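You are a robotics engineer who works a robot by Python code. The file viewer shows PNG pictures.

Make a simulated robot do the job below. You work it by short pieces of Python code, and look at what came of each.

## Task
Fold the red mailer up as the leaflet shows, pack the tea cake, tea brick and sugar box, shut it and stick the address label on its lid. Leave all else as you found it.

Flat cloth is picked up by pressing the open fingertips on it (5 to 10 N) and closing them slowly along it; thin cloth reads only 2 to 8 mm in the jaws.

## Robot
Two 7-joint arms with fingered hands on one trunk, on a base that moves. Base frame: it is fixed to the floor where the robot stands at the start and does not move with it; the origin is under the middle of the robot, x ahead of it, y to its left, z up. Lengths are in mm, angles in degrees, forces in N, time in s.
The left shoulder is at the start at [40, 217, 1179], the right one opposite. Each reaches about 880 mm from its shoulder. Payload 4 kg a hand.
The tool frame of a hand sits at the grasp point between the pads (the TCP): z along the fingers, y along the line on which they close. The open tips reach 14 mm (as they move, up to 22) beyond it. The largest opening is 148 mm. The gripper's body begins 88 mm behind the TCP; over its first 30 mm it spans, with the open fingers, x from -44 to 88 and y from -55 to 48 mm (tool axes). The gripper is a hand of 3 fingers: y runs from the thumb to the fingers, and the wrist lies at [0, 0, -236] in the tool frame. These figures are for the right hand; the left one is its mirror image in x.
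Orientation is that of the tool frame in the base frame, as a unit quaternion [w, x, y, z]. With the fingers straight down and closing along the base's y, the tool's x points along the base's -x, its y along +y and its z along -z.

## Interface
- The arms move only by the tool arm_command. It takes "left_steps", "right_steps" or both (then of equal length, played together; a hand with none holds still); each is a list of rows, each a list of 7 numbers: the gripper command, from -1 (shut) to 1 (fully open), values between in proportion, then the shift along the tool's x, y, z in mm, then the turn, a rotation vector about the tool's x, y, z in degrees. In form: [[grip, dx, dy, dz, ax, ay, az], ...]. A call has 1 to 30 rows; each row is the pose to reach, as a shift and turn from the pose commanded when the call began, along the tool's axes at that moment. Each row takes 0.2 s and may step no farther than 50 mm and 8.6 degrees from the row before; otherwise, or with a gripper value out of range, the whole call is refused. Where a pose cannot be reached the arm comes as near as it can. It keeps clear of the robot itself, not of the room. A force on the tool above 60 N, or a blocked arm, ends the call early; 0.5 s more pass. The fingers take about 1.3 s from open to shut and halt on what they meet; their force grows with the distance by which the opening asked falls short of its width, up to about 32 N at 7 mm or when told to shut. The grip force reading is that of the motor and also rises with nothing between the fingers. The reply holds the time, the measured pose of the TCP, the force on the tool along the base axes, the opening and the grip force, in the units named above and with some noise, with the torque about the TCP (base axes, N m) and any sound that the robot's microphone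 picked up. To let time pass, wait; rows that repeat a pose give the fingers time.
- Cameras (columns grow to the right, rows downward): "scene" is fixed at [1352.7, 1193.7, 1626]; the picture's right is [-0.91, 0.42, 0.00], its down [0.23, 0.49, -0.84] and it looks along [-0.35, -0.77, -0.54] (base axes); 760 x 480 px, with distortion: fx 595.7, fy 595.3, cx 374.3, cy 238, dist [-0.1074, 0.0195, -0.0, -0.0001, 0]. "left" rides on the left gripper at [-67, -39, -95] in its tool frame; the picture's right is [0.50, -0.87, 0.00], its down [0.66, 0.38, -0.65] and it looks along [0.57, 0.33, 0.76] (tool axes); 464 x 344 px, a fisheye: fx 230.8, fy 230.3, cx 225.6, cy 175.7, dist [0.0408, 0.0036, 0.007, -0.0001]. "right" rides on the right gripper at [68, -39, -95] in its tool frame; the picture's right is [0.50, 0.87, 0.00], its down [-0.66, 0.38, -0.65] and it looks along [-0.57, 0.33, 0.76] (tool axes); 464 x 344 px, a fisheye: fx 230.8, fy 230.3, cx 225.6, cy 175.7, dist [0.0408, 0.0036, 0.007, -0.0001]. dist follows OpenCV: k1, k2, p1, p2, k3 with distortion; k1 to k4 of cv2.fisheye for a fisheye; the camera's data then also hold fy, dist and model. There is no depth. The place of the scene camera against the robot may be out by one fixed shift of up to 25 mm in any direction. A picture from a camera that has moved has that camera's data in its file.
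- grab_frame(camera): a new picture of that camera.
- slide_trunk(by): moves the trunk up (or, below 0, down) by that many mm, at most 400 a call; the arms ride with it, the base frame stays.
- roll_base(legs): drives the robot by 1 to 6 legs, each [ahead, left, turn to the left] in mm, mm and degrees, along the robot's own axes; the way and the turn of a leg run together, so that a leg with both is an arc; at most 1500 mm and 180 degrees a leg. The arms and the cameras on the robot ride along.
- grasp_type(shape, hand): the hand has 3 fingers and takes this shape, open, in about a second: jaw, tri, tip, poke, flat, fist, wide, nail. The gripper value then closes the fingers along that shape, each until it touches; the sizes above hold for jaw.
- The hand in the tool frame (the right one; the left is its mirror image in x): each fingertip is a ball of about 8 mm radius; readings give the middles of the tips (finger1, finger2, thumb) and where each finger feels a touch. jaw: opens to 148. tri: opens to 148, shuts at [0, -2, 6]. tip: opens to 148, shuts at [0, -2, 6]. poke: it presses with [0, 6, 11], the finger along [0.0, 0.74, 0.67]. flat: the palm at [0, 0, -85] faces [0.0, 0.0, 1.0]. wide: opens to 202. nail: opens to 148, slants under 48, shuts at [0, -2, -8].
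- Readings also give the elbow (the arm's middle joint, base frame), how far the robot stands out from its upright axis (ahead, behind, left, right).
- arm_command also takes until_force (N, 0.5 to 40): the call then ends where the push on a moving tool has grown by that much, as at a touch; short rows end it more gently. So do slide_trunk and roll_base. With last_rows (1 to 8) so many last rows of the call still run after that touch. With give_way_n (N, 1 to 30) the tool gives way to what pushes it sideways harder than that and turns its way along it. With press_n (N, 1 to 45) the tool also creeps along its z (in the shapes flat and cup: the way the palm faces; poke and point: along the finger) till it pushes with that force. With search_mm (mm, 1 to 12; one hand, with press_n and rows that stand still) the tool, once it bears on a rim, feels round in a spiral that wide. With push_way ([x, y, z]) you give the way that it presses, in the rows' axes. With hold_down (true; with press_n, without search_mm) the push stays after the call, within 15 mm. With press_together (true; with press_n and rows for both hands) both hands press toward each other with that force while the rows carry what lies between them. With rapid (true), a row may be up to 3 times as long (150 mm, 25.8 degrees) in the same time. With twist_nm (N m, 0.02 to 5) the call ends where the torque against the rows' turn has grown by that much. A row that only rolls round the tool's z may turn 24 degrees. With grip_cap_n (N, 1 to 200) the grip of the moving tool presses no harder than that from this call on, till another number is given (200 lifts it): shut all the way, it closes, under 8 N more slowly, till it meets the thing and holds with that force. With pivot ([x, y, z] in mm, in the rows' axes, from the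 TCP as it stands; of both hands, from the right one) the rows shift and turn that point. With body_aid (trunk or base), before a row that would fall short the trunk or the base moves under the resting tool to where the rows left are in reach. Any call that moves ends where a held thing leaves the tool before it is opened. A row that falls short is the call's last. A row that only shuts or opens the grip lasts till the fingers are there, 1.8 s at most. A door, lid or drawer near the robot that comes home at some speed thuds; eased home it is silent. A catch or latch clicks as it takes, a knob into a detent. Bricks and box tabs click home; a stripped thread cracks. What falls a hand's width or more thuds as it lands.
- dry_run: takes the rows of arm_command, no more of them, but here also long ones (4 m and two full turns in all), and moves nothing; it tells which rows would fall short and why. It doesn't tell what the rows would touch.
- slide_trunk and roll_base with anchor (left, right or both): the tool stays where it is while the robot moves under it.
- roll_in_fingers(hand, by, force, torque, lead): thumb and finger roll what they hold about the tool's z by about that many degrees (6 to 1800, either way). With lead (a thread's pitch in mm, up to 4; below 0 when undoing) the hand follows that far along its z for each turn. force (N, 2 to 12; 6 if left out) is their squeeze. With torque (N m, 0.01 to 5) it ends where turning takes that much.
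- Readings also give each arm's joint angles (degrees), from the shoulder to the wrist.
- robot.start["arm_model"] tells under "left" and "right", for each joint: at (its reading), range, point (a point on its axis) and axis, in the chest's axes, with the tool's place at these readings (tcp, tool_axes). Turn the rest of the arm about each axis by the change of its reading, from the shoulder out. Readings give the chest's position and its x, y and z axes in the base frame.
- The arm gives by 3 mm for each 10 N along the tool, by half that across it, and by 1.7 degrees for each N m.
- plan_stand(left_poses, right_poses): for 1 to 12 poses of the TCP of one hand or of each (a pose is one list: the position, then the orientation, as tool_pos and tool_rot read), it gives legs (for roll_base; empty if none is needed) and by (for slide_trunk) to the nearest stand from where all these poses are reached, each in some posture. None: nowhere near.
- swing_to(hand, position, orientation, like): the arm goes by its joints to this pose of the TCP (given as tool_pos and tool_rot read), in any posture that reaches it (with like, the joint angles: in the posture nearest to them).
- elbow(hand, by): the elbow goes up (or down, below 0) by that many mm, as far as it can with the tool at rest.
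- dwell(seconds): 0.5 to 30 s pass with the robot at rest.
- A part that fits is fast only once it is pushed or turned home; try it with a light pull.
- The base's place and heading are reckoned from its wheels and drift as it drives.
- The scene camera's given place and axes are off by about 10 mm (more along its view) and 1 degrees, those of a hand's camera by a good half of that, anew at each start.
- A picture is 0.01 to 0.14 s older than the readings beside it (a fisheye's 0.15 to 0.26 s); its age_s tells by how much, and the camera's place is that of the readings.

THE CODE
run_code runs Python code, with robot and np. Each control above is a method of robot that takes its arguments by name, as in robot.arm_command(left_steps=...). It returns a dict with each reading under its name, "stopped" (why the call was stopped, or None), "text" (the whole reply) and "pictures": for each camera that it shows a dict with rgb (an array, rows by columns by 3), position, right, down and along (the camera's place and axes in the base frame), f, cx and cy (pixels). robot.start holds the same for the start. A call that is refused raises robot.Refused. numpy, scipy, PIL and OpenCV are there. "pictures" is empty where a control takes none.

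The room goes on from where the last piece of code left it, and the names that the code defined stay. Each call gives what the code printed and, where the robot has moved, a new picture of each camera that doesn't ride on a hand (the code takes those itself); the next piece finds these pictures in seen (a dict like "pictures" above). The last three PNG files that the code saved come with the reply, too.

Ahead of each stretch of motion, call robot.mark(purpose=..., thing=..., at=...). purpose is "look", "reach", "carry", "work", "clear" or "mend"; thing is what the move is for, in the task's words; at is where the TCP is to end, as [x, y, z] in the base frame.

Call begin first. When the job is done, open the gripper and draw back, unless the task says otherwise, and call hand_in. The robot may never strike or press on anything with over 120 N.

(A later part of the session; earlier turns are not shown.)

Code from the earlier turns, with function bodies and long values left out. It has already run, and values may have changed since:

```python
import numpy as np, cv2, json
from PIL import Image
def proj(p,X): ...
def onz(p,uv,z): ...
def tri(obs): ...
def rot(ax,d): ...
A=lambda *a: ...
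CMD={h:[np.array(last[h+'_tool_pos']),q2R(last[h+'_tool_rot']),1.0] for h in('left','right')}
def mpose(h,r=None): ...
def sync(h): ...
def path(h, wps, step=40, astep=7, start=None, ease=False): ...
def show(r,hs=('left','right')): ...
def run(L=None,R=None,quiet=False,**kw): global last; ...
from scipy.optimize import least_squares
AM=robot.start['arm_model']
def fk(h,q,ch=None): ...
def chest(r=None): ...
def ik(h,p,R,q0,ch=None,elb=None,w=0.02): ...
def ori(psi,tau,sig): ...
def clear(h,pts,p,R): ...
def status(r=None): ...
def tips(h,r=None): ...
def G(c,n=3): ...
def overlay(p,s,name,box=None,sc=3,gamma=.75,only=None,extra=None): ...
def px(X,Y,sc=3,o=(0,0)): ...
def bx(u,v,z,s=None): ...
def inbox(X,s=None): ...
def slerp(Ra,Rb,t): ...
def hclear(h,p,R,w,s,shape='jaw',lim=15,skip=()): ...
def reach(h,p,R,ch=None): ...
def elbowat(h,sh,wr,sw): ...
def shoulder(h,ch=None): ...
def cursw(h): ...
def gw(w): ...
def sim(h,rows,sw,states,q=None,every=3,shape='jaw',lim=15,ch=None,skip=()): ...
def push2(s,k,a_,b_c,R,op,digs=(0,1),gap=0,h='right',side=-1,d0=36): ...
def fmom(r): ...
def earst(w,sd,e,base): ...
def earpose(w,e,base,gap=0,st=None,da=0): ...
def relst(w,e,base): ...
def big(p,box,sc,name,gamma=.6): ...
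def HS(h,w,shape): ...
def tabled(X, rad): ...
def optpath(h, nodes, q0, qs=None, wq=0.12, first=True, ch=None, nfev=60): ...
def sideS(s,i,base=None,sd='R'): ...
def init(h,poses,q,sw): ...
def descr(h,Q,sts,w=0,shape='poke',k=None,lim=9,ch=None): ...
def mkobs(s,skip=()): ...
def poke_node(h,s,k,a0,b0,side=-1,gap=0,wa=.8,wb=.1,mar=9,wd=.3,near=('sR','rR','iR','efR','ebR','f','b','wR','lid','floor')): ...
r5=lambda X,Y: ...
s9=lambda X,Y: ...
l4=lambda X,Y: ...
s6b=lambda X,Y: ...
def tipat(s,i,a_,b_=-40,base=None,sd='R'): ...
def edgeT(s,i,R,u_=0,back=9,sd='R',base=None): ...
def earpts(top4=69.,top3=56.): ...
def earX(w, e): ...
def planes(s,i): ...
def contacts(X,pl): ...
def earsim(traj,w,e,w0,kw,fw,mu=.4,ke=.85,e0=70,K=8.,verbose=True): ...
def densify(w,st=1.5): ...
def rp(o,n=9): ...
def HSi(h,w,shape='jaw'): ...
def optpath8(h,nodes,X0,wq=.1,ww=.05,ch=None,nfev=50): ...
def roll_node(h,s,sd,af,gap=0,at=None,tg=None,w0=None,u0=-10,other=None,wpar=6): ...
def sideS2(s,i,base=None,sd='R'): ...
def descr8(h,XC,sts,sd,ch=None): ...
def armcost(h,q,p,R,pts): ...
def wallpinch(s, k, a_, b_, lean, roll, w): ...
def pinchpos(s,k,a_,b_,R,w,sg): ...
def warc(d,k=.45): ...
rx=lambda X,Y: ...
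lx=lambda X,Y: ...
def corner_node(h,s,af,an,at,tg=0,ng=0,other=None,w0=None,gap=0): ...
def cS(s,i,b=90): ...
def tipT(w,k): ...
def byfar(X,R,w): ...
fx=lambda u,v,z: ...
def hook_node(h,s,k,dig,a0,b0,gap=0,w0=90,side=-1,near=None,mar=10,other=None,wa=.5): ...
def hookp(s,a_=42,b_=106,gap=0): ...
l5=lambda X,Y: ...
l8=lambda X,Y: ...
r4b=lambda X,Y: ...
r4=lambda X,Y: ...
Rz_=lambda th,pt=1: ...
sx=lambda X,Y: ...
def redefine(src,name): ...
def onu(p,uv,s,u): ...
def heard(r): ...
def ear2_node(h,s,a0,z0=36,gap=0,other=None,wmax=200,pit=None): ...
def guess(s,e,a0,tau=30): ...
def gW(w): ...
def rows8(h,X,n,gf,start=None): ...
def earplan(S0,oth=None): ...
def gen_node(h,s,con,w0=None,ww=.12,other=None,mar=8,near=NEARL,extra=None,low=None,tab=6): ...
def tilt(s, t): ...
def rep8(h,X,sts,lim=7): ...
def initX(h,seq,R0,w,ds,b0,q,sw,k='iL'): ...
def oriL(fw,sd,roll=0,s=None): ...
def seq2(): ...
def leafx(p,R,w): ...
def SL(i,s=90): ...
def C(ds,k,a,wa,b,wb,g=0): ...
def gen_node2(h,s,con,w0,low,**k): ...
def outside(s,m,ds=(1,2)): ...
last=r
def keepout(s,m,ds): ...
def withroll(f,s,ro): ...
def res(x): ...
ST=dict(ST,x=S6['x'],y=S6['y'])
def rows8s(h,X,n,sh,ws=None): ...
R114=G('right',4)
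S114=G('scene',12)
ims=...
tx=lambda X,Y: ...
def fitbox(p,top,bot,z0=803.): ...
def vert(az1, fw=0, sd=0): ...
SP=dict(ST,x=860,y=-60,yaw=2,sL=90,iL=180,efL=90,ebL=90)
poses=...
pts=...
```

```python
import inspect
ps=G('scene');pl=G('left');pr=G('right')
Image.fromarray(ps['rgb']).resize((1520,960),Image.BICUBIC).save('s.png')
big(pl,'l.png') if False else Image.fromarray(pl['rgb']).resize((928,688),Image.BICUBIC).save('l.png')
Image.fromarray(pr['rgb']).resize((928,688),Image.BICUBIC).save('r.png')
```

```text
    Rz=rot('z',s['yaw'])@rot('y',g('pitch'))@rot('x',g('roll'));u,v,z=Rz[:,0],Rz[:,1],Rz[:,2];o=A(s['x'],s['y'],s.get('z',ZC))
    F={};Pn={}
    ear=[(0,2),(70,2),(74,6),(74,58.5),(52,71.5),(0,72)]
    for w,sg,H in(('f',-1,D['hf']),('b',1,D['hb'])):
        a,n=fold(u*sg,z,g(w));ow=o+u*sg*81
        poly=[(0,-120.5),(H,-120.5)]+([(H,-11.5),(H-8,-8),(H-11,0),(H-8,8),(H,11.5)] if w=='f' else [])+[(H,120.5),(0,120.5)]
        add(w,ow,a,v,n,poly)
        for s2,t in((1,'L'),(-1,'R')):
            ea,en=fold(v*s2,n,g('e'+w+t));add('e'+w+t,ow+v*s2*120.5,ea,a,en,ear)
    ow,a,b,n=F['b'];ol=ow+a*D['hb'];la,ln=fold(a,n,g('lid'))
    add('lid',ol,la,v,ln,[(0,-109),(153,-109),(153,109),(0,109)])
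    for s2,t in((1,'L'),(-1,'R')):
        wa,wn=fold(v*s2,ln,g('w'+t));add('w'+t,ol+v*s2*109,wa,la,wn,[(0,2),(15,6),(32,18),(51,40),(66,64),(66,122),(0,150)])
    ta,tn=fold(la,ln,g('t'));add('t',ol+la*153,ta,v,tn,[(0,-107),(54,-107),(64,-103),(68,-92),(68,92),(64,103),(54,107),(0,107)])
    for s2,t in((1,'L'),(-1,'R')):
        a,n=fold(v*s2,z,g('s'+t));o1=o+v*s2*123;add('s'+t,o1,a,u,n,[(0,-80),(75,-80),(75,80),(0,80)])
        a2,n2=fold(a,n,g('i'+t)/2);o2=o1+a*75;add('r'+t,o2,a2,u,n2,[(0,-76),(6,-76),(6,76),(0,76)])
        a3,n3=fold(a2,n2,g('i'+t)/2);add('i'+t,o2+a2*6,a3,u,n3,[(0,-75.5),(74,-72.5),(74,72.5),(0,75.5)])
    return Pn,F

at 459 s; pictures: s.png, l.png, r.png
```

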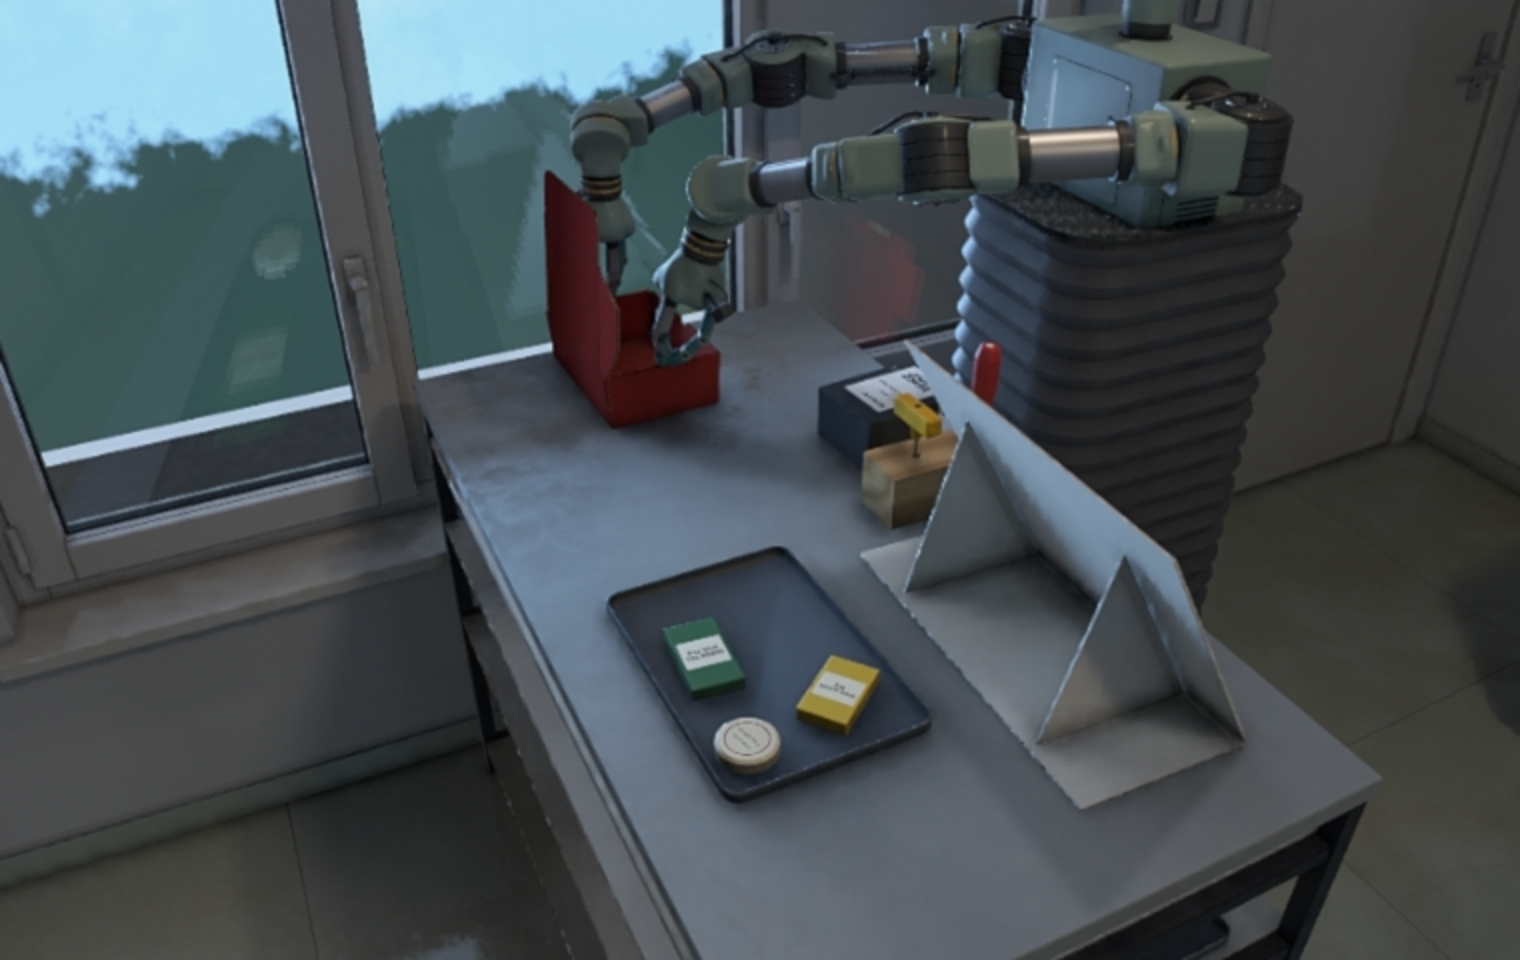

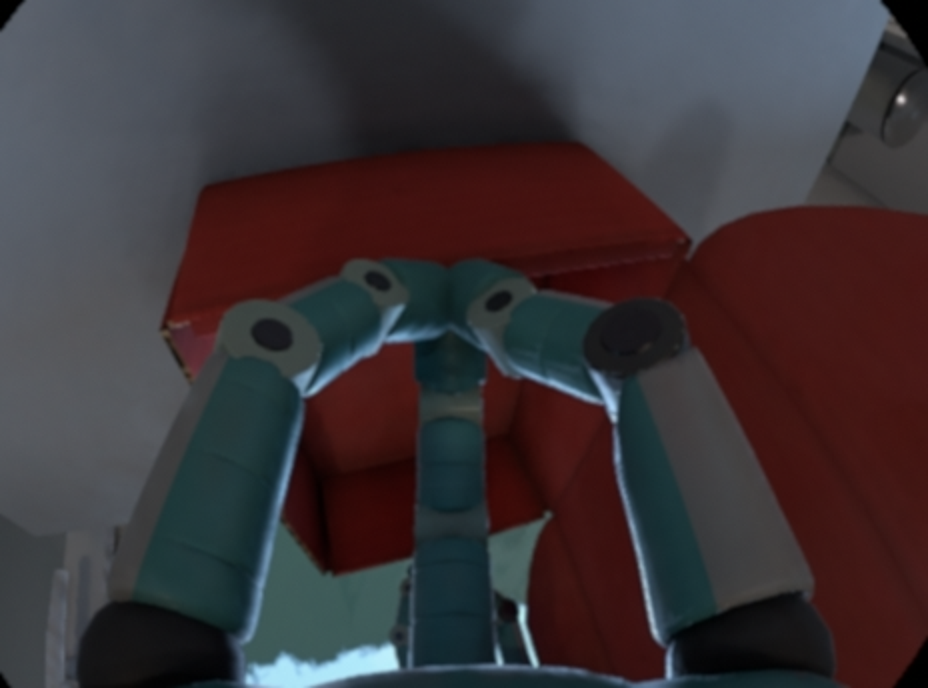

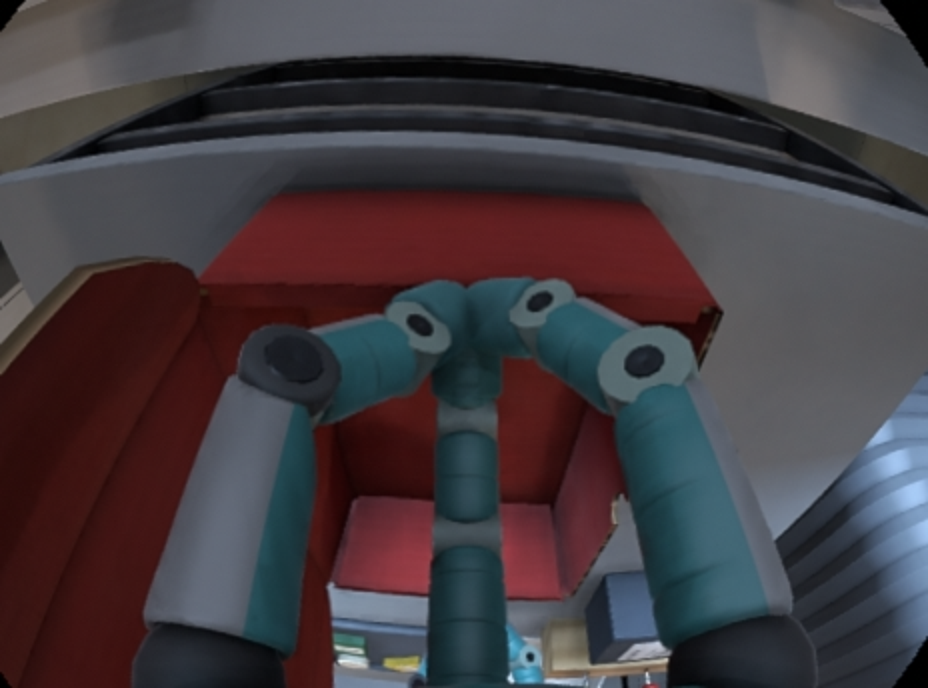

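```python
ST.update(sL=90,iL=180,efL=90,ebL=90,y=-285)
for fw,u in((8,0),(10,5),(12,8),(15,10)):
    R_=oriL(fw,0)
    for v in(70,76,80):
        p=bx(u,v,868)
        T=[inbox(p+R_@tipT(70,k)).round().tolist() for k in range(3)]
        print(fw,u,v,T,hclear('left',p,R_,70,ST,lim=25),reach('left',p,R_))
print(cursw('left'),cursw('right'),chest()[0])
```

```text
8 0 70 [[1.0, 27.0, 862.0], [-36.0, 91.0, 857.0], [38.0, 92.0, 867.0]] {'efL': (16, 'f1.1'), 'ebL': (19, 'f2.1'), 'sL': (18, 'f1.1'), 'rL': (11, 'f1.1'), 'iL': (10, 'f1.1')} 710
8 0 76 [[1.0, 33.0, 862.0], [-36.0, 97.0, 857.0], [38.0, 98.0, 867.0]] {'efL': (10, 'f1.1'), 'ebL': (13, 'f2.2'), 'sL': (13, 'f1.1'), 'rL': (5, 'f1.1'), 'iL': (5, 'f1.1')} 707
8 0 80 [[1.0, 37.0, 862.0], [-36.0, 101.0, 857.0], [38.0, 102.0, 867.0]] {'efL': (7, 'f1.1'), 'ebL': (9, 'f2.2'), 'sL': (9, 'f1.1'), 'rL': (2, 'f1.1'), 'iL': (1, 'f1.1')} 704
10 5 70 [[6.0, 27.0, 862.0], [-31.0, 91.0, 855.0], [43.0, 92.0, 868.0]] {'efL': (16, 'f1.1'), 'ebL': (19, 'f2.2'), 'sL': (18, 'f1.1'), 'rL': (11, 'f1.1'), 'iL': (10, 'f1.1')} 708
10 5 76 [[6.0, 33.0, 862.0], [-31.0, 97.0, 855.0], [43.0, 98.0, 868.0]] {'efL': (10, 'f1.1'), 'ebL': (14, 'f2.2'), 'sL': (12, 'f1.1'), 'rL': (5, 'f1.1'), 'iL': (4, 'f1.1')} 705
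10 5 80 [[6.0, 37.0, 862.0], [-31.0, 101.0, 855.0], [43.0, 102.0, 868.0]] {'efL': (6, 'f1.1'), 'ebL': (10, 'f2.2'), 'sL': (8, 'f1.1'), 'rL': (1, 'f1.1'), 'iL': (0, 'f1.1')} 702
12 8 70 [[9.0, 27.0, 862.0], [-27.0, 91.0, 854.0], [46.0, 92.0, 870.0]] {'efL': (15, 'f1.1'), 'ebL': (20, 'f2.2'), 'lid': (24, 'f2.0'), 'sL': (18, 'f1.1'), 'rL': (11, 'f1.1'), 'iL': (10, 'f1.1')} 704
12 8 76 [[9.0, 33.0, 862.0], [-27.0, 97.0, 854.0], [46.0, 98.0, 870.0]] {'efL': (9, 'f1.1'), 'ebL': (14, 'f2.2'), 'lid': (24, 'f2.0'), 'wL': (24, 'f2.0'), 'sL': (12, 'f1.1'), 'rL': (5, 'f1.1'), 'iL': (4, 'f1.1')} 701
12 8 80 [[9.0, 37.0, 862.0], [-27.0, 101.0, 854.0], [46.0, 102.0, 870.0]] {'efL': (6, 'f1.1'), 'ebL': (10, 'f2.2'), 'lid': (24, 'f2.0'), 'wL': (24, 'f2.0'), 'sL': (8, 'f1.1'), 'rL': (1, 'f1.1'), 'iL': (0, 'f1.1')} 698
15 10 70 [[12.0, 27.0, 862.0], [-24.0, 91.0, 852.0], [48.0, 92.0, 872.0]] {'efL': (15, 'f1.1'), 'ebL': (20, 'f2.2'), 'sL': (17, 'f1.1'), 'rL': (10, 'f1.1'), 'iL': (9, 'f1.1')} 697
15 10 76 [[12.0, 33.0, 862.0], [-24.0, 97.0, 852.0], [48.0, 98.0, 872.0]] {'efL': (9, 'f1.1'), 'ebL': (14, 'f2.2'), 'sL': (11, 'f1.1'), 'rL': (4, 'f1.1'), 'iL': (4, 'f1.1')} 693
15 10 80 [[12.0, 37.0, 862.0], [-24.0, 101.0, 852.0], [48.0, 102.0, 872.0]] {'efL': (5, 'f1.1'), 'ebL': (10, 'f2.2'), 'sL': (8, 'f1.1'), 'rL': (1, 'f1.1'), 'iL': (0, 'f1.1')} 691
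23.697882045030813 20.53588317627417 [ 230.3  -25.6 1200.9]
at 459 s; pictures: none, as the robot has not moved
```

```python
print(mpose('right')[0],inbox(tips('right')).round())
for w in(70,85,100):
  for fw,u in((4,0),(8,0),(12,0),(12,6),(16,6)):
    R_=rot('z',ST['yaw'])@ori(0,fw,60)
    r_=8+w/2
    p=bx(u,-123-2-8-3+r_/2,862)
    T=[inbox(p+R_@tipT(w,k)).round().tolist() for k in range(3)]
    print(w,fw,u,T,hclear('right',p,R_,w,ST,lim=14,skip=('sR','iR','rR','efR','ebR')),reach('right',p,R_))
```

```text
[ 877.4 -403.7  890.8] [[ -12. -121.  886.]
 [  -8. -112.  884.]
 [  -3. -121.  887.]]
70 4 0 [[-37.0, -136.0, 853.0], [0.0, -72.0, 856.0], [38.0, -136.0, 858.0]] {'wR': (4, 'f2.0')} 634
70 8 0 [[-36.0, -136.0, 851.0], [1.0, -72.0, 856.0], [38.0, -136.0, 861.0]] {'wR': (7, 'f2.0')} 619
70 12 0 [[-35.0, -136.0, 848.0], [1.0, -72.0, 856.0], [38.0, -136.0, 864.0]] {'wR': (10, 'f2.0')} 604
70 12 6 [[-29.0, -136.0, 848.0], [7.0, -72.0, 856.0], [44.0, -136.0, 864.0]] {'wR': (5, 'f2.0')} 610
70 16 6 [[-28.0, -136.0, 846.0], [8.0, -72.0, 856.0], [44.0, -136.0, 866.0]] {'wR': (8, 'f2.0')} 595
85 4 0 [[-43.0, -136.0, 853.0], [0.0, -60.0, 856.0], [44.0, -136.0, 859.0]] {'wR': (3, 'f2.0')} 633
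85 8 0 [[-42.0, -136.0, 850.0], [1.0, -60.0, 856.0], [44.0, -136.0, 862.0]] {'wR': (6, 'f2.0')} 618
85 12 0 [[-41.0, -136.0, 847.0], [1.0, -60.0, 856.0], [44.0, -136.0, 865.0]] {'wR': (10, 'f2.0')} 603
85 12 6 [[-35.0, -136.0, 847.0], [7.0, -60.0, 856.0], [50.0, -136.0, 865.0]] {'wR': (4, 'f2.0')} 609
85 16 6 [[-34.0, -136.0, 844.0], [8.0, -60.0, 856.0], [50.0, -136.0, 868.0]] {'wR': (8, 'f2.0')} 594
100 4 0 [[-50.0, -136.0, 852.0], [0.0, -49.0, 856.0], [51.0, -136.0, 859.0]] {'wR': (3, 'f2.0')} 632
100 8 0 [[-49.0, -136.0, 849.0], [1.0, -49.0, 856.0], [51.0, -136.0, 863.0]] {'wR': (6, 'f2.0')} 617
100 12 0 [[-48.0, -136.0, 845.0], [1.0, -49.0, 856.0], [50.0, -136.0, 866.0]] {'wR': (10, 'f2.0')} 602
100 12 6 [[-42.0, -136.0, 845.0], [7.0, -49.0, 856.0], [56.0, -136.0, 866.0]] {'wR': (5, 'f2.0')} 608
100 16 6 [[-41.0, -136.0, 842.0], [8.0, -49.0, 856.0], [56.0, -136.0, 870.0]] {'wR': (8, 'f2.0')} 593
at 459 s; pictures: none, as the robot has not moved
```

```python
sync('left');sync('right')
Rp=rot('z',ST['yaw'])@ori(0,16,60)
wv=-123-2-8-3+(8+85/2)/2
p_up=bx(0,wv,916);p_dn=bx(2,wv,862)
R1=path('right',[(CMD['right'][0]+A(0,0,18),None,-1),(p_up+A(0,0,6),Rp,gw(85),4)])
R2=path('right',[(p_dn,Rp,gw(85),3)],start=(p_up,Rp,gw(85)))
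SP['yaw']=1
pe=bx(2,wv+3,862,SP);Re=rot('z',SP['yaw'])@ori(0,16,60)
R3=path('right',[(p_dn+A(0,10,0),Rp,None,2),(pe-A(0,12,0),Re,None),(pe,Re,None,2)],step=22,start=(p_dn,Rp,gw(85)))
q=sim('right',R1+R2,20,ST,every=2)
q=sim('right',R3,20,SP,q=q,every=4,lim=-99)
PW=A(875,200,975)
L1=path('left',[(CMD['left'][0]+A(-2,3,22),None,-1),(A(845,-80,960),slerp(CMD['left'][1],vert(174,8),.3),-.7),(PW,vert(174,3),gw(88))],step=36)
print(len(R1),len(R2),len(R3),len(L1))
q=sim('left',L1,25,ST,every=2)
print(hclear('left',PW,vert(174,3),88,SP,lim=60))
```

```text
0 [ 877. -404.  909.] 627 [90, 29, -111, 39, -99, 89, 8] 0.0 el [ 590. -405. 1195.] {'ymin': -506, 'disp': 373} {}
2 [ 881. -400.  915.] 603 [93, 35, -112, 53, -100, 79, 20] 0.0 el [ 572. -439. 1209.] {'ymin': -508, 'disp': 368} {}
4 [ 884. -396.  922.] 580 [95, 40, -113, 63, -102, 69, 31] 0.0 el [ 556. -461. 1218.] {'ymin': -531, 'disp': 364} {'wR': (13, 'f2.0')}
6 [ 885. -396.  880.] 587 [90, 39, -112, 60, -102, 65, 31] 0.0 el [ 560. -455. 1192.] {'ymin': -525, 'disp': 351} {'efR': (4, 'tip0'), 'ebR': (8, 'tip2'), 'wR': (12, 'f2.0'), 'sR': (2, 'tip0'), 'rR': (4, 'f0.1'), 'iR': (10, 'tip0')}
7 [ 886. -396.  862.] 591 [88, 38, -112, 59, -102, 64, 31] 0.0 el [ 562. -452. 1180.] {'ymin': -521, 'disp': 347} {'efR': (5, 'tip0'), 'ebR': (5, 'tip2'), 'wR': (11, 'f2.0'), 'sR': (2, 'tip2'), 'rR': (4, 'f2.2'), 'iR': (10, 'tip2')}
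0 [ 886. -391.  862.] 589 [88, 38, -112, 59, -102, 64, 32] 0.0 el [ 563. -451. 1180.] {'ymin': -520, 'disp': 343} {}
4 [ 879. -324.  862.] 570 [89, 34, -113, 67, -108, 64, 46] 0.0 el [ 575. -433. 1186.] {'ymin': -502, 'disp': 281} {}
8 [ 870. -241.  862.] 555 [90, 28, -113, 73, -113, 66, 59] 0.0 el [ 594. -396. 1189.] {'ymin': -465, 'disp': 209} {}
12 [ 864. -174.  862.] 553 [90, 21, -113, 73, -116, 68, 67] 0.0 el [ 610. -354. 1190.] {'ymin': -424, 'disp': 156} {}
13 [ 864. -168.  862.] 554 [90, 20, -113, 73, -116, 68, 67] 0.0 el [ 612. -350. 1190.] {'ymin': -419, 'disp': 152} {}
5 3 14 12
0 [ 864. -167.  914.] 620 [92, -14, -115, 43, -100, 68, 74] 0.0 el [ 615.   69. 1203.] {'sd': 152, 'T': 203, 'leaf': 166, 'disp': 153} {}
2 [ 851. -109.  945.] 587 [98, -3, -114, 60, -103, 72, 83] 0.0 el [ 629.  134. 1240.] {'sd': 172, 'T': 186, 'leaf': 147, 'disp': 160} {}
4 [849. -45. 962.] 568 [101, 5, -114, 68, -102, 75, 83] 0.0 el [ 631.  188. 1259.] {'sd': 191, 'T': 159, 'leaf': 145, 'disp': 166} {}
6 [856.  25. 966.] 565 [102, 12, -115, 69, -100, 77, 79] 0.0 el [ 627.  234. 1264.] {'sd': 200, 'T': 149, 'leaf': 109, 'disp': 177} {}
8 [864.  95. 969.] 570 [102, 18, -116, 67, -98, 81, 72] 0.0 el [ 620.  271. 1266.] {'sd': 209, 'T': 157, 'leaf': 62, 'disp': 189} {}
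10 [871. 165. 973.] 584 [102, 23, -117, 62, -96, 86, 63] 0.0 el [ 613.  299. 1263.] {'sd': 216, 'T': 168, 'leaf': 51, 'disp': 215} {}
11 [875. 200. 975.] 594 [102, 24, -118, 58, -96, 89, 57] 0.0 el [ 610.  309. 1260.] {'sd': 217, 'T': 174, 'leaf': 54, 'disp': 234} {}
{'wL': (45, 'f0.1')}
at 459 s; pictures: none, as the robot has not moved
```

```python
Rp=rot('z',ST['yaw'])@ori(0,13,60)
p_up=bx(0,wv,914);p_dn=bx(1,wv,862)
R1=path('right',[(CMD['right'][0]+A(0,0,20),None,-1),(p_up+A(0,0,7),Rp,gw(85),4),(None,None,None)])
L1=path('left',[(CMD['left'][0]+A(-2,3,22),None,-1),(A(845,-80,960),slerp(CMD['left'][1],vert(174,8),.3),-.7),(PW,vert(174,3),gw(88))],step=36)
n=len(L1);R1=path('right',[(CMD['right'][0]+A(0,0,12),None,-1),(CMD['right'][0]+A(0,0,24),None,-1),(p_up+A(0,0,7),Rp,gw(85),n-4)])
robot.mark(purpose='reach',thing='mailer (right wall), to slide it toward the goods',at=p_up.tolist())
r=run(L=L1,R=R1);sync('right')
print(inbox(tips('right')).round())
pr=G('right');ps=G('scene');pl=G('left')
overlay(pr,ST,'r.png',sc=2);Image.fromarray(pl['rgb']).resize((928,688),Image.BICUBIC).save('l.png')
```

```text
t 463.1 stopped: None
  left [876.6 200.5 966. ] err [ 1.6  0.5 -9. ] aerr 0.5 F [-1.1, -0.5, -0.3] w 87.3 gf 0.1 elb [614.8, 314.4, 1271.5] q [104, 25, -122, 61, -92, 85, 60]
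  right [ 881.7 -397.5  904.8] err [ -2.   -1.8 -16.2] aerr 0.6 F [-0.5, 0.6, 0.2] w 84.3 gf 0.0 elb [562.0, -462.2, 1205.2] q [92, 40, -109, 62, -105, 75, 28]
  extra {"left joints allow a turn about the tool's z of": [230.0, -110.0], "right joints allow a turn about the tool's z of": [150.0, -200.0], 'stops so far': 2}
[[ -43. -138.  890.]
 [  -1.  -61.  899.]
 [  42. -137.  908.]]
at 463 s; pictures: scene, r.png, l.png
```

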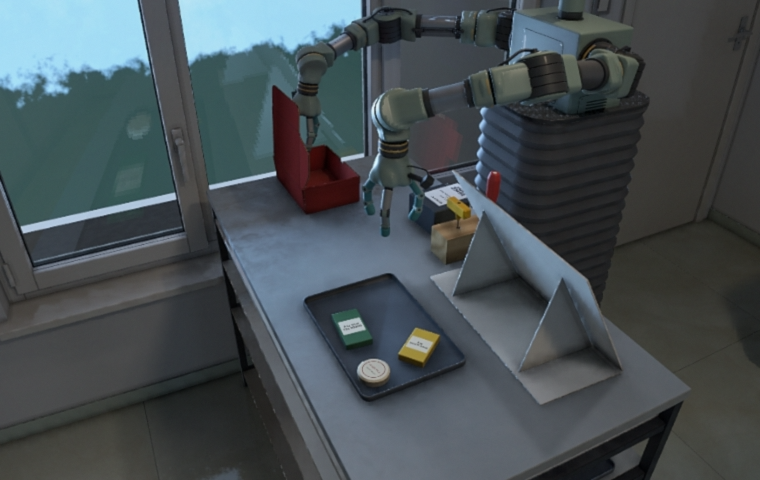

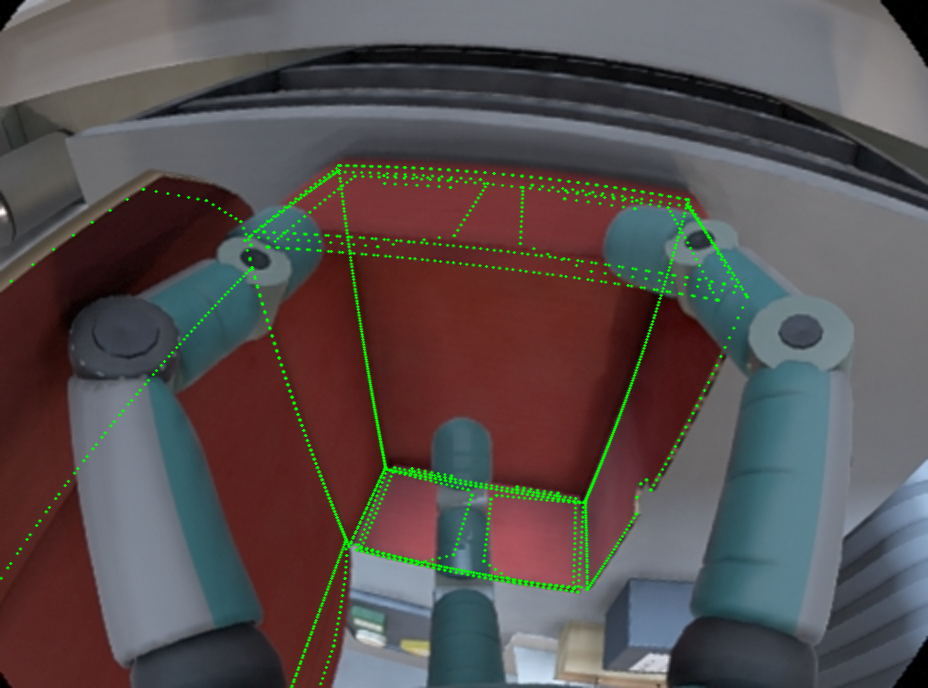

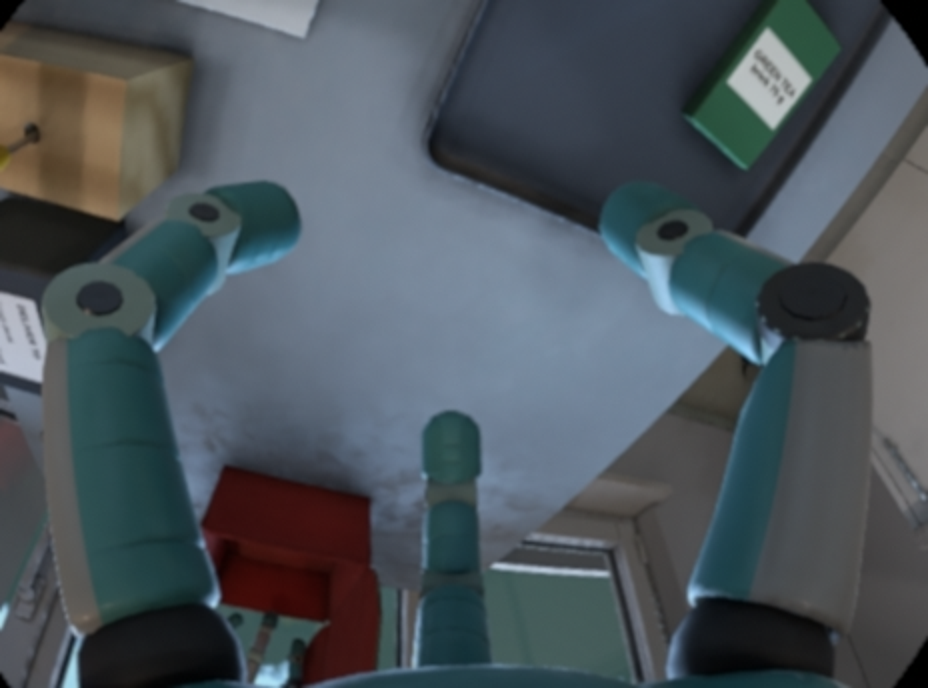

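```python
sync('left');sync('right')
pe=bx(1,wv+3,862,SP);Re=rot('z',SP['yaw'])@ori(0,13,60)
R2=path('right',[(p_dn+A(0,-1,0),Rp,gw(85),3),(p_dn+A(0,6,0),Rp,None,1),(p_dn+A(-1,18,0),Rp,None,1),(pe-A(-1,14,0),Re,None),(pe,Re,None,2)],step=20)
robot.mark(purpose='carry',thing='mailer, slid toward the goods',at=pe.tolist())
r=run(R=R2)
pr=G('right');ps=G('scene');pl=G('left')
overlay(pr,SP,'r.png',sc=2);overlay(pl,SP,'l.png',sc=2);overlay(ps,SP,'s.png',box=(230,80,500,340),sc=4)
```

```text
t 467.7 stopped: None
  right [ 863.6 -166.2  861.4] err [ 0.7  1.5 -0.6] aerr 0.6 F [0.2, -0.8, -0.4] w 84.7 gf 0.1 elb [613.4, -353.6, 1184.0] q [88, 21, -109, 73, -118, 75, 64]
  extra {"right joints allow a turn about the tool's z of": [130.0, -240.0], 'stops so far': 2}
at 468 s; pictures: scene, r.png, l.png, s.png
```

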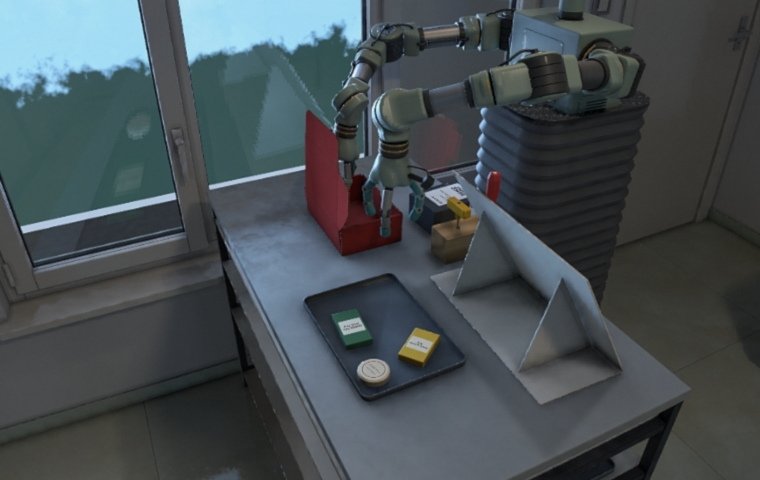

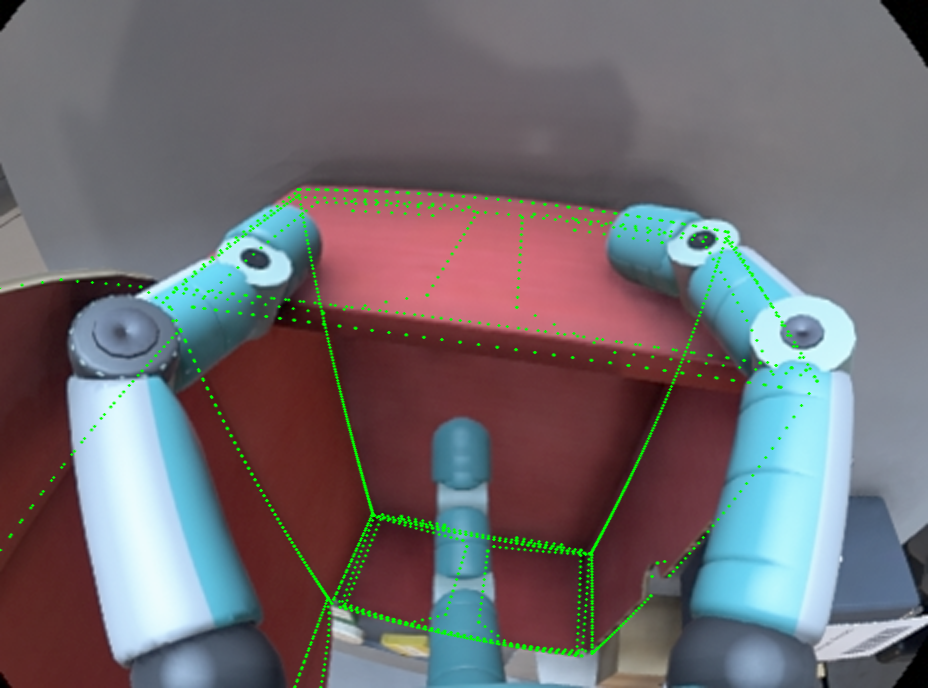

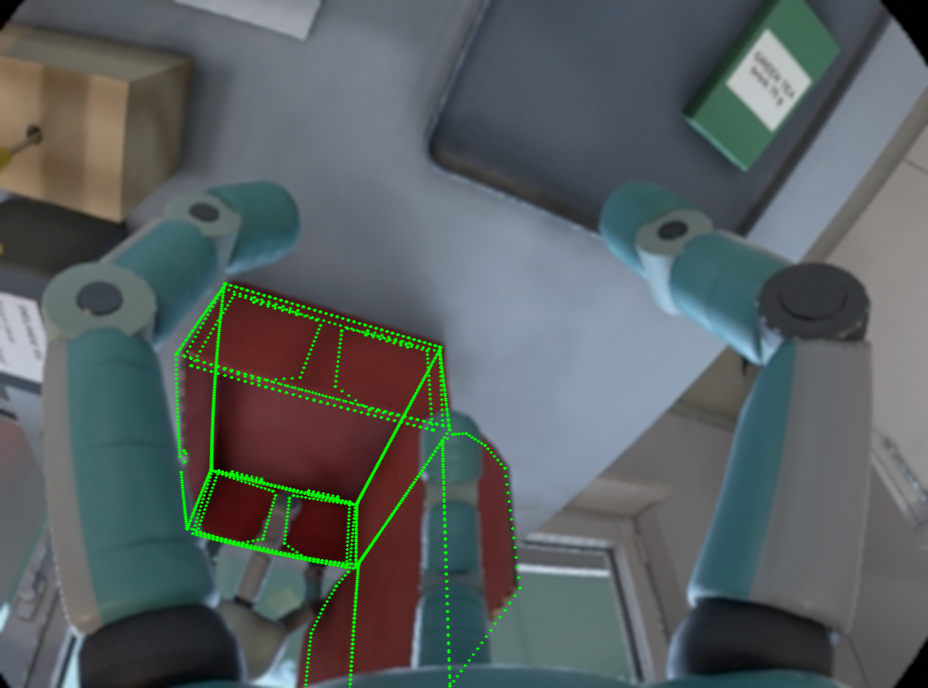

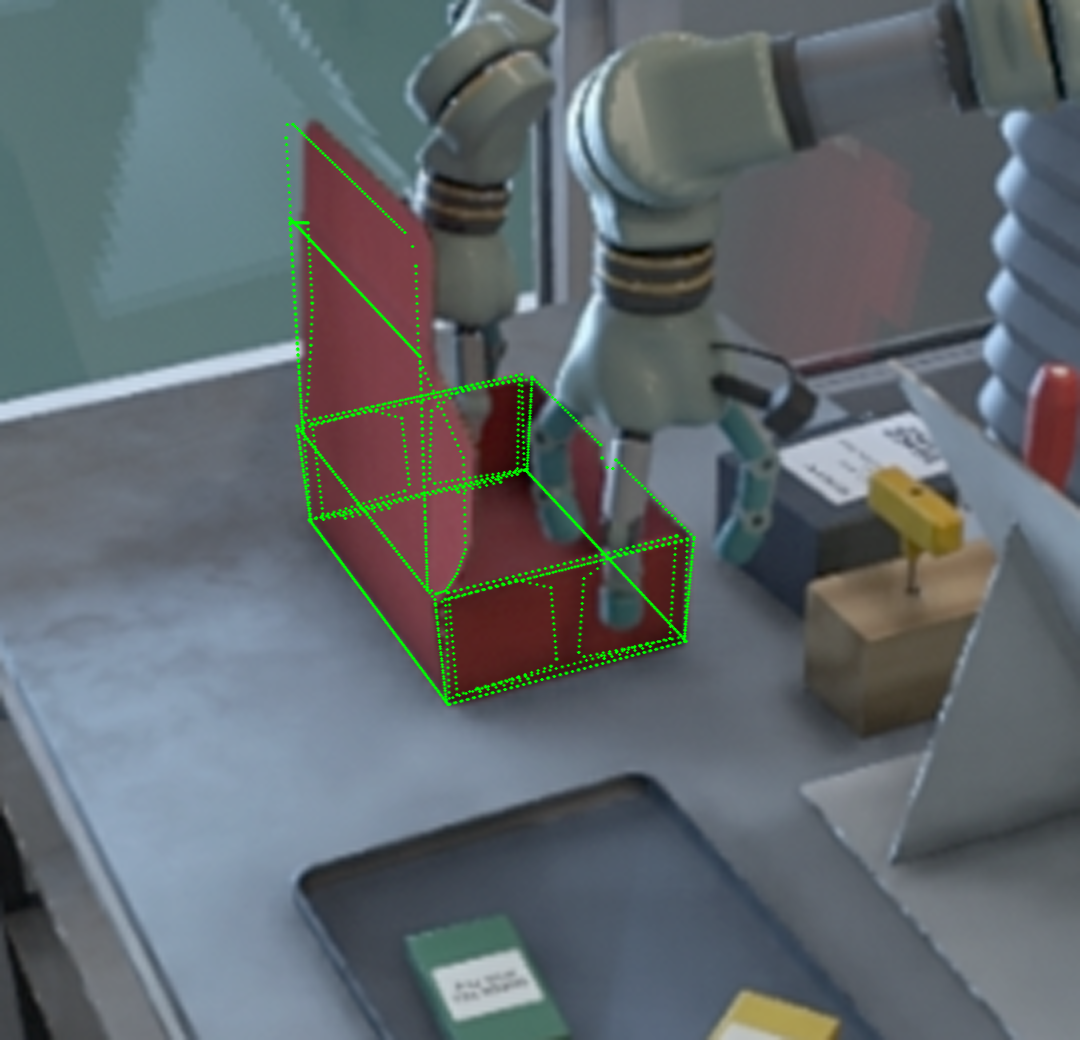

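```python
ST=dict(SP);ST.update(y=-58.5,x=861,lid=7)
PK=A(700,-280,1000)
Rk=ori(0,10,60)
R1=path('right',[(CMD['right'][0]+A(-2,-4,14),None,None),(CMD['right'][0]+A(-14,-6,62),None,None,2),(A(800,-215,970),None,None),(PK,Rk,None)],step=38)
q=sim('right',R1,20,ST,every=2)
robot.mark(purpose='clear',thing='mailer',at=PK.tolist())
r=run(R=R1)
print({k:v for k,v in r.items() if 'base' in k or 'chest' in k or 'stand' in k})
```

```text
0 [ 861. -172.  876.] 551 [92, 21, -112, 74, -114, 72, 64] 0.0 el [ 618. -355. 1199.] {'ymin': -424, 'disp': 162} {'efR': (7, 'tip0'), 'ebR': (7, 'tip2'), 'wR': (9, 'f2.0'), 'sR': (4, 'tip2'), 'rR': (5, 'tip2'), 'iR': (12, 'tip0')}
2 [ 849. -174.  924.] 533 [97, 23, -113, 80, -112, 76, 65] 0.0 el [ 611. -368. 1234.] {'ymin': -438, 'disp': 183} {}
4 [ 816. -201.  955.] 496 [102, 30, -113, 91, -113, 78, 67] 0.0 el [ 590. -408. 1260.] {'ymin': -477, 'disp': 207} {}
6 [ 775. -231.  978.] 456 [108, 37, -115, 102, -113, 79, 70] 0.0 el [ 562. -446. 1282.] {'ymin': -516, 'disp': 232} {}
8 [ 725. -264.  992.] 413 [114, 44, -119, 113, -112, 81, 71] 0.0 el [ 526. -484. 1299.] {'ymin': -554, 'disp': 261} {}
9 [ 700. -280. 1000.] 393 [117, 48, -121, 117, -111, 81, 72] 0.0 el [ 506. -501. 1307.] {'ymin': -571, 'disp': 279} {}
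t 470.4 stopped: None
  right [ 698.2 -278.   998. ] err [-1.8  2.  -2. ] aerr 0.3 F [-0.1, -0.4, -0.2] w 84.7 gf 0.0 elb [504.6, -510.2, 1279.7] q [110, 50, -111, 118, -117, 90, 70]
  extra {"right joints allow a turn about the tool's z of": [140.0, -250.0], 'stops so far': 2}
{'stands out': [694.0, 276.0, 424.0, 553.0], 'chest position': [236.7, -26.4, 1202.5], 'chest axes': [[0.9998, -0.0172, -0.0049], [0.0172, 0.9999, 0.0004], [0.0049, -0.0005, 1.0]]}
at 470 s; pictures: scene
```

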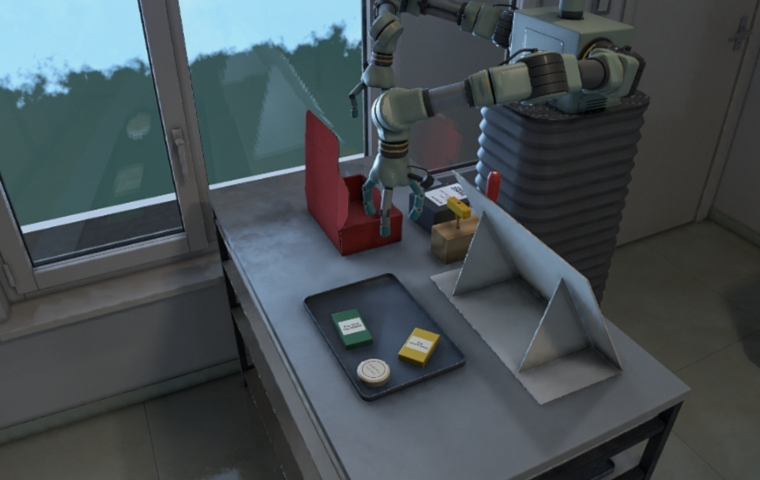

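```python
robot.mark(purpose='reach',thing='tea cake',at=[1031,456,818])
r=robot.roll_base(legs=[[-8,75,0],[-35,75,-23]],anchor='left');last=r;heard(r)
sync('left');sync('right');show(r)
print({k:v for k,v in r.items() if 'base' in k or 'chest' in k or 'stand' in k})
print(r['text'][:600]);status()
```

```text
t 476.1 stopped: None
  left [875.7 199.5 966.5] err [0. 0. 0.] aerr 0.0 F [-1.0, 0.0, -0.8] w 87.3 gf 0.0 elb [675.5, 394.8, 1283.2] q [110, 40, -127, 77, -95, 82, 84]
  right [ 537.6 -286.3  997.4] err [0. 0. 0.] aerr 0.0 F [-0.7, -0.2, -0.7] w 84.7 gf 0.1 elb [267.5, -421.1, 1278.3] q [110, 50, -111, 118, -117, 90, 70]
  extra {'stops so far': 2}
{'stands out': [649.0, 276.0, 513.0, 552.0], 'chest position': [210.4, 126.6, 1203.1], 'chest axes': [[0.9139, -0.4059, -0.005], [0.4059, 0.9139, 0.0004], [0.0044, -0.0024, 1.0]]}
clock: 476.1
left_tool_pos: [875.7, 199.5, 966.5]
left_tool_rot: [-0.007, 0.95, -0.311, 0.019]
left_wrist_force: [-1.0, 0.0, -0.8]
left_wrist_torque: [-0.01, 0.01, -0.02]
left_width: 87.3
left_gripper_force: 0.0
left_shape: jaw
left_fingertips: [[-44.6, 26.4, 5.9], [45.9, 25.9, 5.6], [0.2, -50.7, 5.7]]
left_joint angles: [109.5, 40.3, -126.6, 77.3, -95.1, 82.3, 83.5]
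left_elbow: [675.5, 394.8, 1283.2]
right_tool_pos: [537.6, -286.3, 997.4]
right_tool_rot: [0.062, -0.314, 0.946, -0.058]
right_wrist_force: [-0.7, -0.2, -0.7]
right_wrist_torque: [0.0, 0.02, -0.01]
right_width: 84.7
right_gripper_
left {'sd': 229, 'T': 171, 'leaf': 57, 'disp': 229, 'ymin': 146}
right {'sd': 396, 'T': 400, 'leaf': 486, 'disp': 280, 'ymin': -495}
at 476 s; pictures: scene
```

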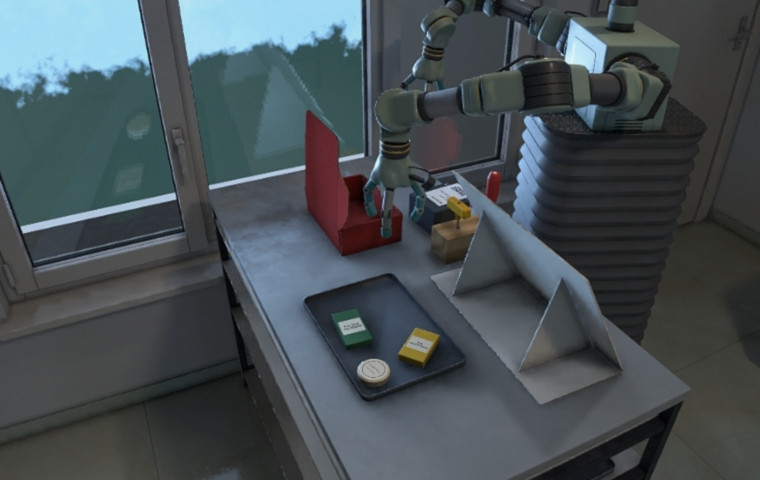

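```python
PKS={'cake':(A(1031,456,818),vert(174)),'brick':(A(1020,304,818),vert(266)),'sugar':(A(909,420,818),vert(219.5)),
 'pc':(bx(-12,66,819),vert(152)),'pb':(bx(-8,-55,819),vert(182)),'ps':(bx(5,6,819),vert(182))}
for x,y,hd,z in((238,288,-70,1203),(238,288,-70,1230),(238,275,-70,1203),(238,300,-75,1203),(238,270,-62,1203),(238,300,-80,1203)):
    ch=(A(x,y,z)+rot('z',hd)@A(6,0,0),rot('z',hd))
    print(x,y,hd,z,shoulder('left',ch).round(),{k:reach('left',p,R_,ch) for k,(p,R_) in PKS.items()})
ch=(A(238,288,1203)+rot('z',-70)@A(6,0,0),rot('z',-70))
q=np.array(last['left_joint angles'])
for k,(p,R_) in PKS.items():
    for sw in(15,30,45):
        q1,err,pts=ik('left',p,R_,q,ch,elb=elbowat('left',shoulder('left',ch),p-236*R_[:,2],sw))
        c=clear('left',pts,p,R_)
        print(k,sw,q1.round().astype(int).tolist(),round(err,1),pts[3].round(),{a:c[a] for a in('sd','T','leaf')})
print(AM['left']['range'],cursw('left'))
```

```text
238 288 -70 1203 [ 454.  323. 1204.] {'cake': 610, 'brick': 585, 'sugar': 488, 'pc': 526, 'pb': 610, 'ps': 576}
238 288 -70 1230 [ 454.  323. 1231.] {'cake': 617, 'brick': 592, 'sugar': 497, 'pc': 534, 'pb': 617, 'ps': 584}
238 275 -70 1203 [ 454.  310. 1204.] {'cake': 613, 'brick': 585, 'sugar': 491, 'pc': 518, 'pb': 601, 'ps': 568}
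238 300 -75 1203 [ 457.  316. 1204.] {'cake': 609, 'brick': 583, 'sugar': 487, 'pc': 520, 'pb': 604, 'ps': 570}
238 270 -62 1203 [ 447.  335. 1204.] {'cake': 614, 'brick': 592, 'sugar': 492, 'pc': 538, 'pb': 623, 'ps': 589}
238 300 -80 1203 [ 457.  297. 1204.] {'cake': 613, 'brick': 582, 'sugar': 491, 'pc': 508, 'pb': 590, 'ps': 558}
cake 15 [116, 104, -139, 49, -102, 81, 47] 0.0 [ 773.  497. 1152.] {'sd': 220, 'T': 261, 'leaf': 5}
cake 30 [105, 102, -138, 49, -90, 75, 47] 0.0 [ 779.  490. 1169.] {'sd': 221, 'T': 265, 'leaf': 23}
cake 45 [92, 99, -134, 49, -79, 70, 47] 0.0 [ 784.  481. 1182.] {'sd': 222, 'T': 267, 'leaf': 37}
brick 15 [99, 90, -135, 61, -90, 70, 163] 0.0 [ 806.  425. 1187.] {'sd': 213, 'T': 242, 'leaf': 50}
brick 30 [100, 90, -136, 61, -90, 70, 163] 0.0 [ 806.  424. 1187.] {'sd': 213, 'T': 242, 'leaf': 50}
brick 45 [101, 90, -137, 61, -90, 70, 163] 0.1 [ 806.  424. 1187.] {'sd': 213, 'T': 242, 'leaf': 50}
sugar 15 [99, 120, -121, 94, -119, 80, 123] 0.0 [ 710.  582. 1164.] {'sd': 229, 'T': 253, 'leaf': 5}
sugar 30 [83, 116, -117, 93, -107, 66, 128] 0.0 [ 728.  567. 1207.] {'sd': 229, 'T': 253, 'leaf': 32}
sugar 45 [65, 112, -111, 93, -95, 54, 131] 0.0 [ 745.  543. 1243.] {'sd': 229, 'T': 253, 'leaf': 51}
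pc 15 [82, 64, -108, 82, -112, 77, 99] 0.0 [ 814.  259. 1171.] {'sd': 169, 'T': 133, 'leaf': 38}
pc 30 [95, 61, -128, 82, -100, 67, 102] 0.0 [ 812.  241. 1203.] {'sd': 177, 'T': 133, 'leaf': 65}
pc 45 [103, 56, -144, 82, -89, 57, 103] 0.0 [ 805.  220. 1230.] {'sd': 183, 'T': 133, 'leaf': 87}
pb 15 [81, 42, -108, 49, -102, 80, 115] 0.0 [ 762.  131. 1153.] {'sd': 125, 'T': 155, 'leaf': 49}
pb 30 [86, 40, -121, 49, -90, 75, 116] 0.0 [ 759.  122. 1170.] {'sd': 133, 'T': 170, 'leaf': 66}
pb 45 [90, 38, -134, 49, -77, 69, 115] 0.0 [ 753.  112. 1185.] {'sd': 140, 'T': 181, 'leaf': 82}
ps 15 [82, 54, -107, 65, -106, 79, 120] 0.0 [ 795.  196. 1162.] {'sd': 146, 'T': 146, 'leaf': 28}
ps 30 [90, 51, -124, 65, -94, 70, 122] 0.0 [ 792.  182. 1187.] {'sd': 156, 'T': 146, 'leaf': 54}
ps 45 [96, 47, -139, 65, -79, 62, 121] 0.0 [ 785.  165. 1211.] {'sd': 163, 'T': 146, 'leaf': 77}
[[-66.0, 170.0], [-23.0, 147.0], [-147.0, 147.0], [2.0, 144.0], [-164.0, 164.0], [-164.0, 164.0], [-172.0, 172.0]] 27.59534039876797
at 476 s; pictures: none, as the robot has not moved
```

```python
def basepose(r=None):
    c=chest(r) if r else chest();hd=np.degrees(np.arctan2(c[1][1,0],c[1][0,0]));return c[0]-rot('z',hd)@A(7,0,0),hd
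def arcleg(x,y,hd):
    b,h0=basepose();th=hd-h0;c=rot('z',-h0)@A(x-b[0],y-b[1],0);k=1 if abs(th)<1e-3 else np.radians(th/2)/np.sin(np.radians(th/2))
    v=rot('z',-th/2)@c*k;return [float(v[0]),float(v[1]),float(th)]
print(basepose());lg=arcleg(236,288,-70);print(lg)
r=robot.roll_base(legs=[lg],anchor='left');last=r;heard(r)
sync('left');sync('right');show(r);print(basepose());status()
pl=G('left');ps=G('scene');overlay(pl,ST,'l.png',sc=2)
```

```text
(array([ 204. ,  129.4, 1203.1]), np.float64(-23.947944979359914))
[-96.66151624470031, 135.1906905688826, -46.05205502064008]
t 483.4 stopped: None
  left [876.5 193.5 964.7] err [0. 0. 0.] aerr 0.0 F [-0.1, 0.0, -0.6] w 87.3 gf 0.0 elb [791.0, 461.3, 1154.3] q [140, 102, -131, 109, -142, 125, 90]
  right [ 165.9 -236.6  998.6] err [0. 0. 0.] aerr 0.0 F [-0.5, -0.7, 0.2] w 84.7 gf 0.1 elb [-121.8, -135.8, 1279.7] q [109, 50, -111, 118, -117, 90, 69]
  extra {'stops so far': 2}
(array([ 239.7,  293.4, 1204.4]), np.float64(-70.5793522395968))
left {'sd': 215, 'T': 170, 'leaf': 13, 'disp': 225, 'ymin': 141}
right {'sd': 513, 'T': 582, 'leaf': 607, 'disp': 448, 'ymin': -273}
at 483 s; pictures: scene, l.png
```

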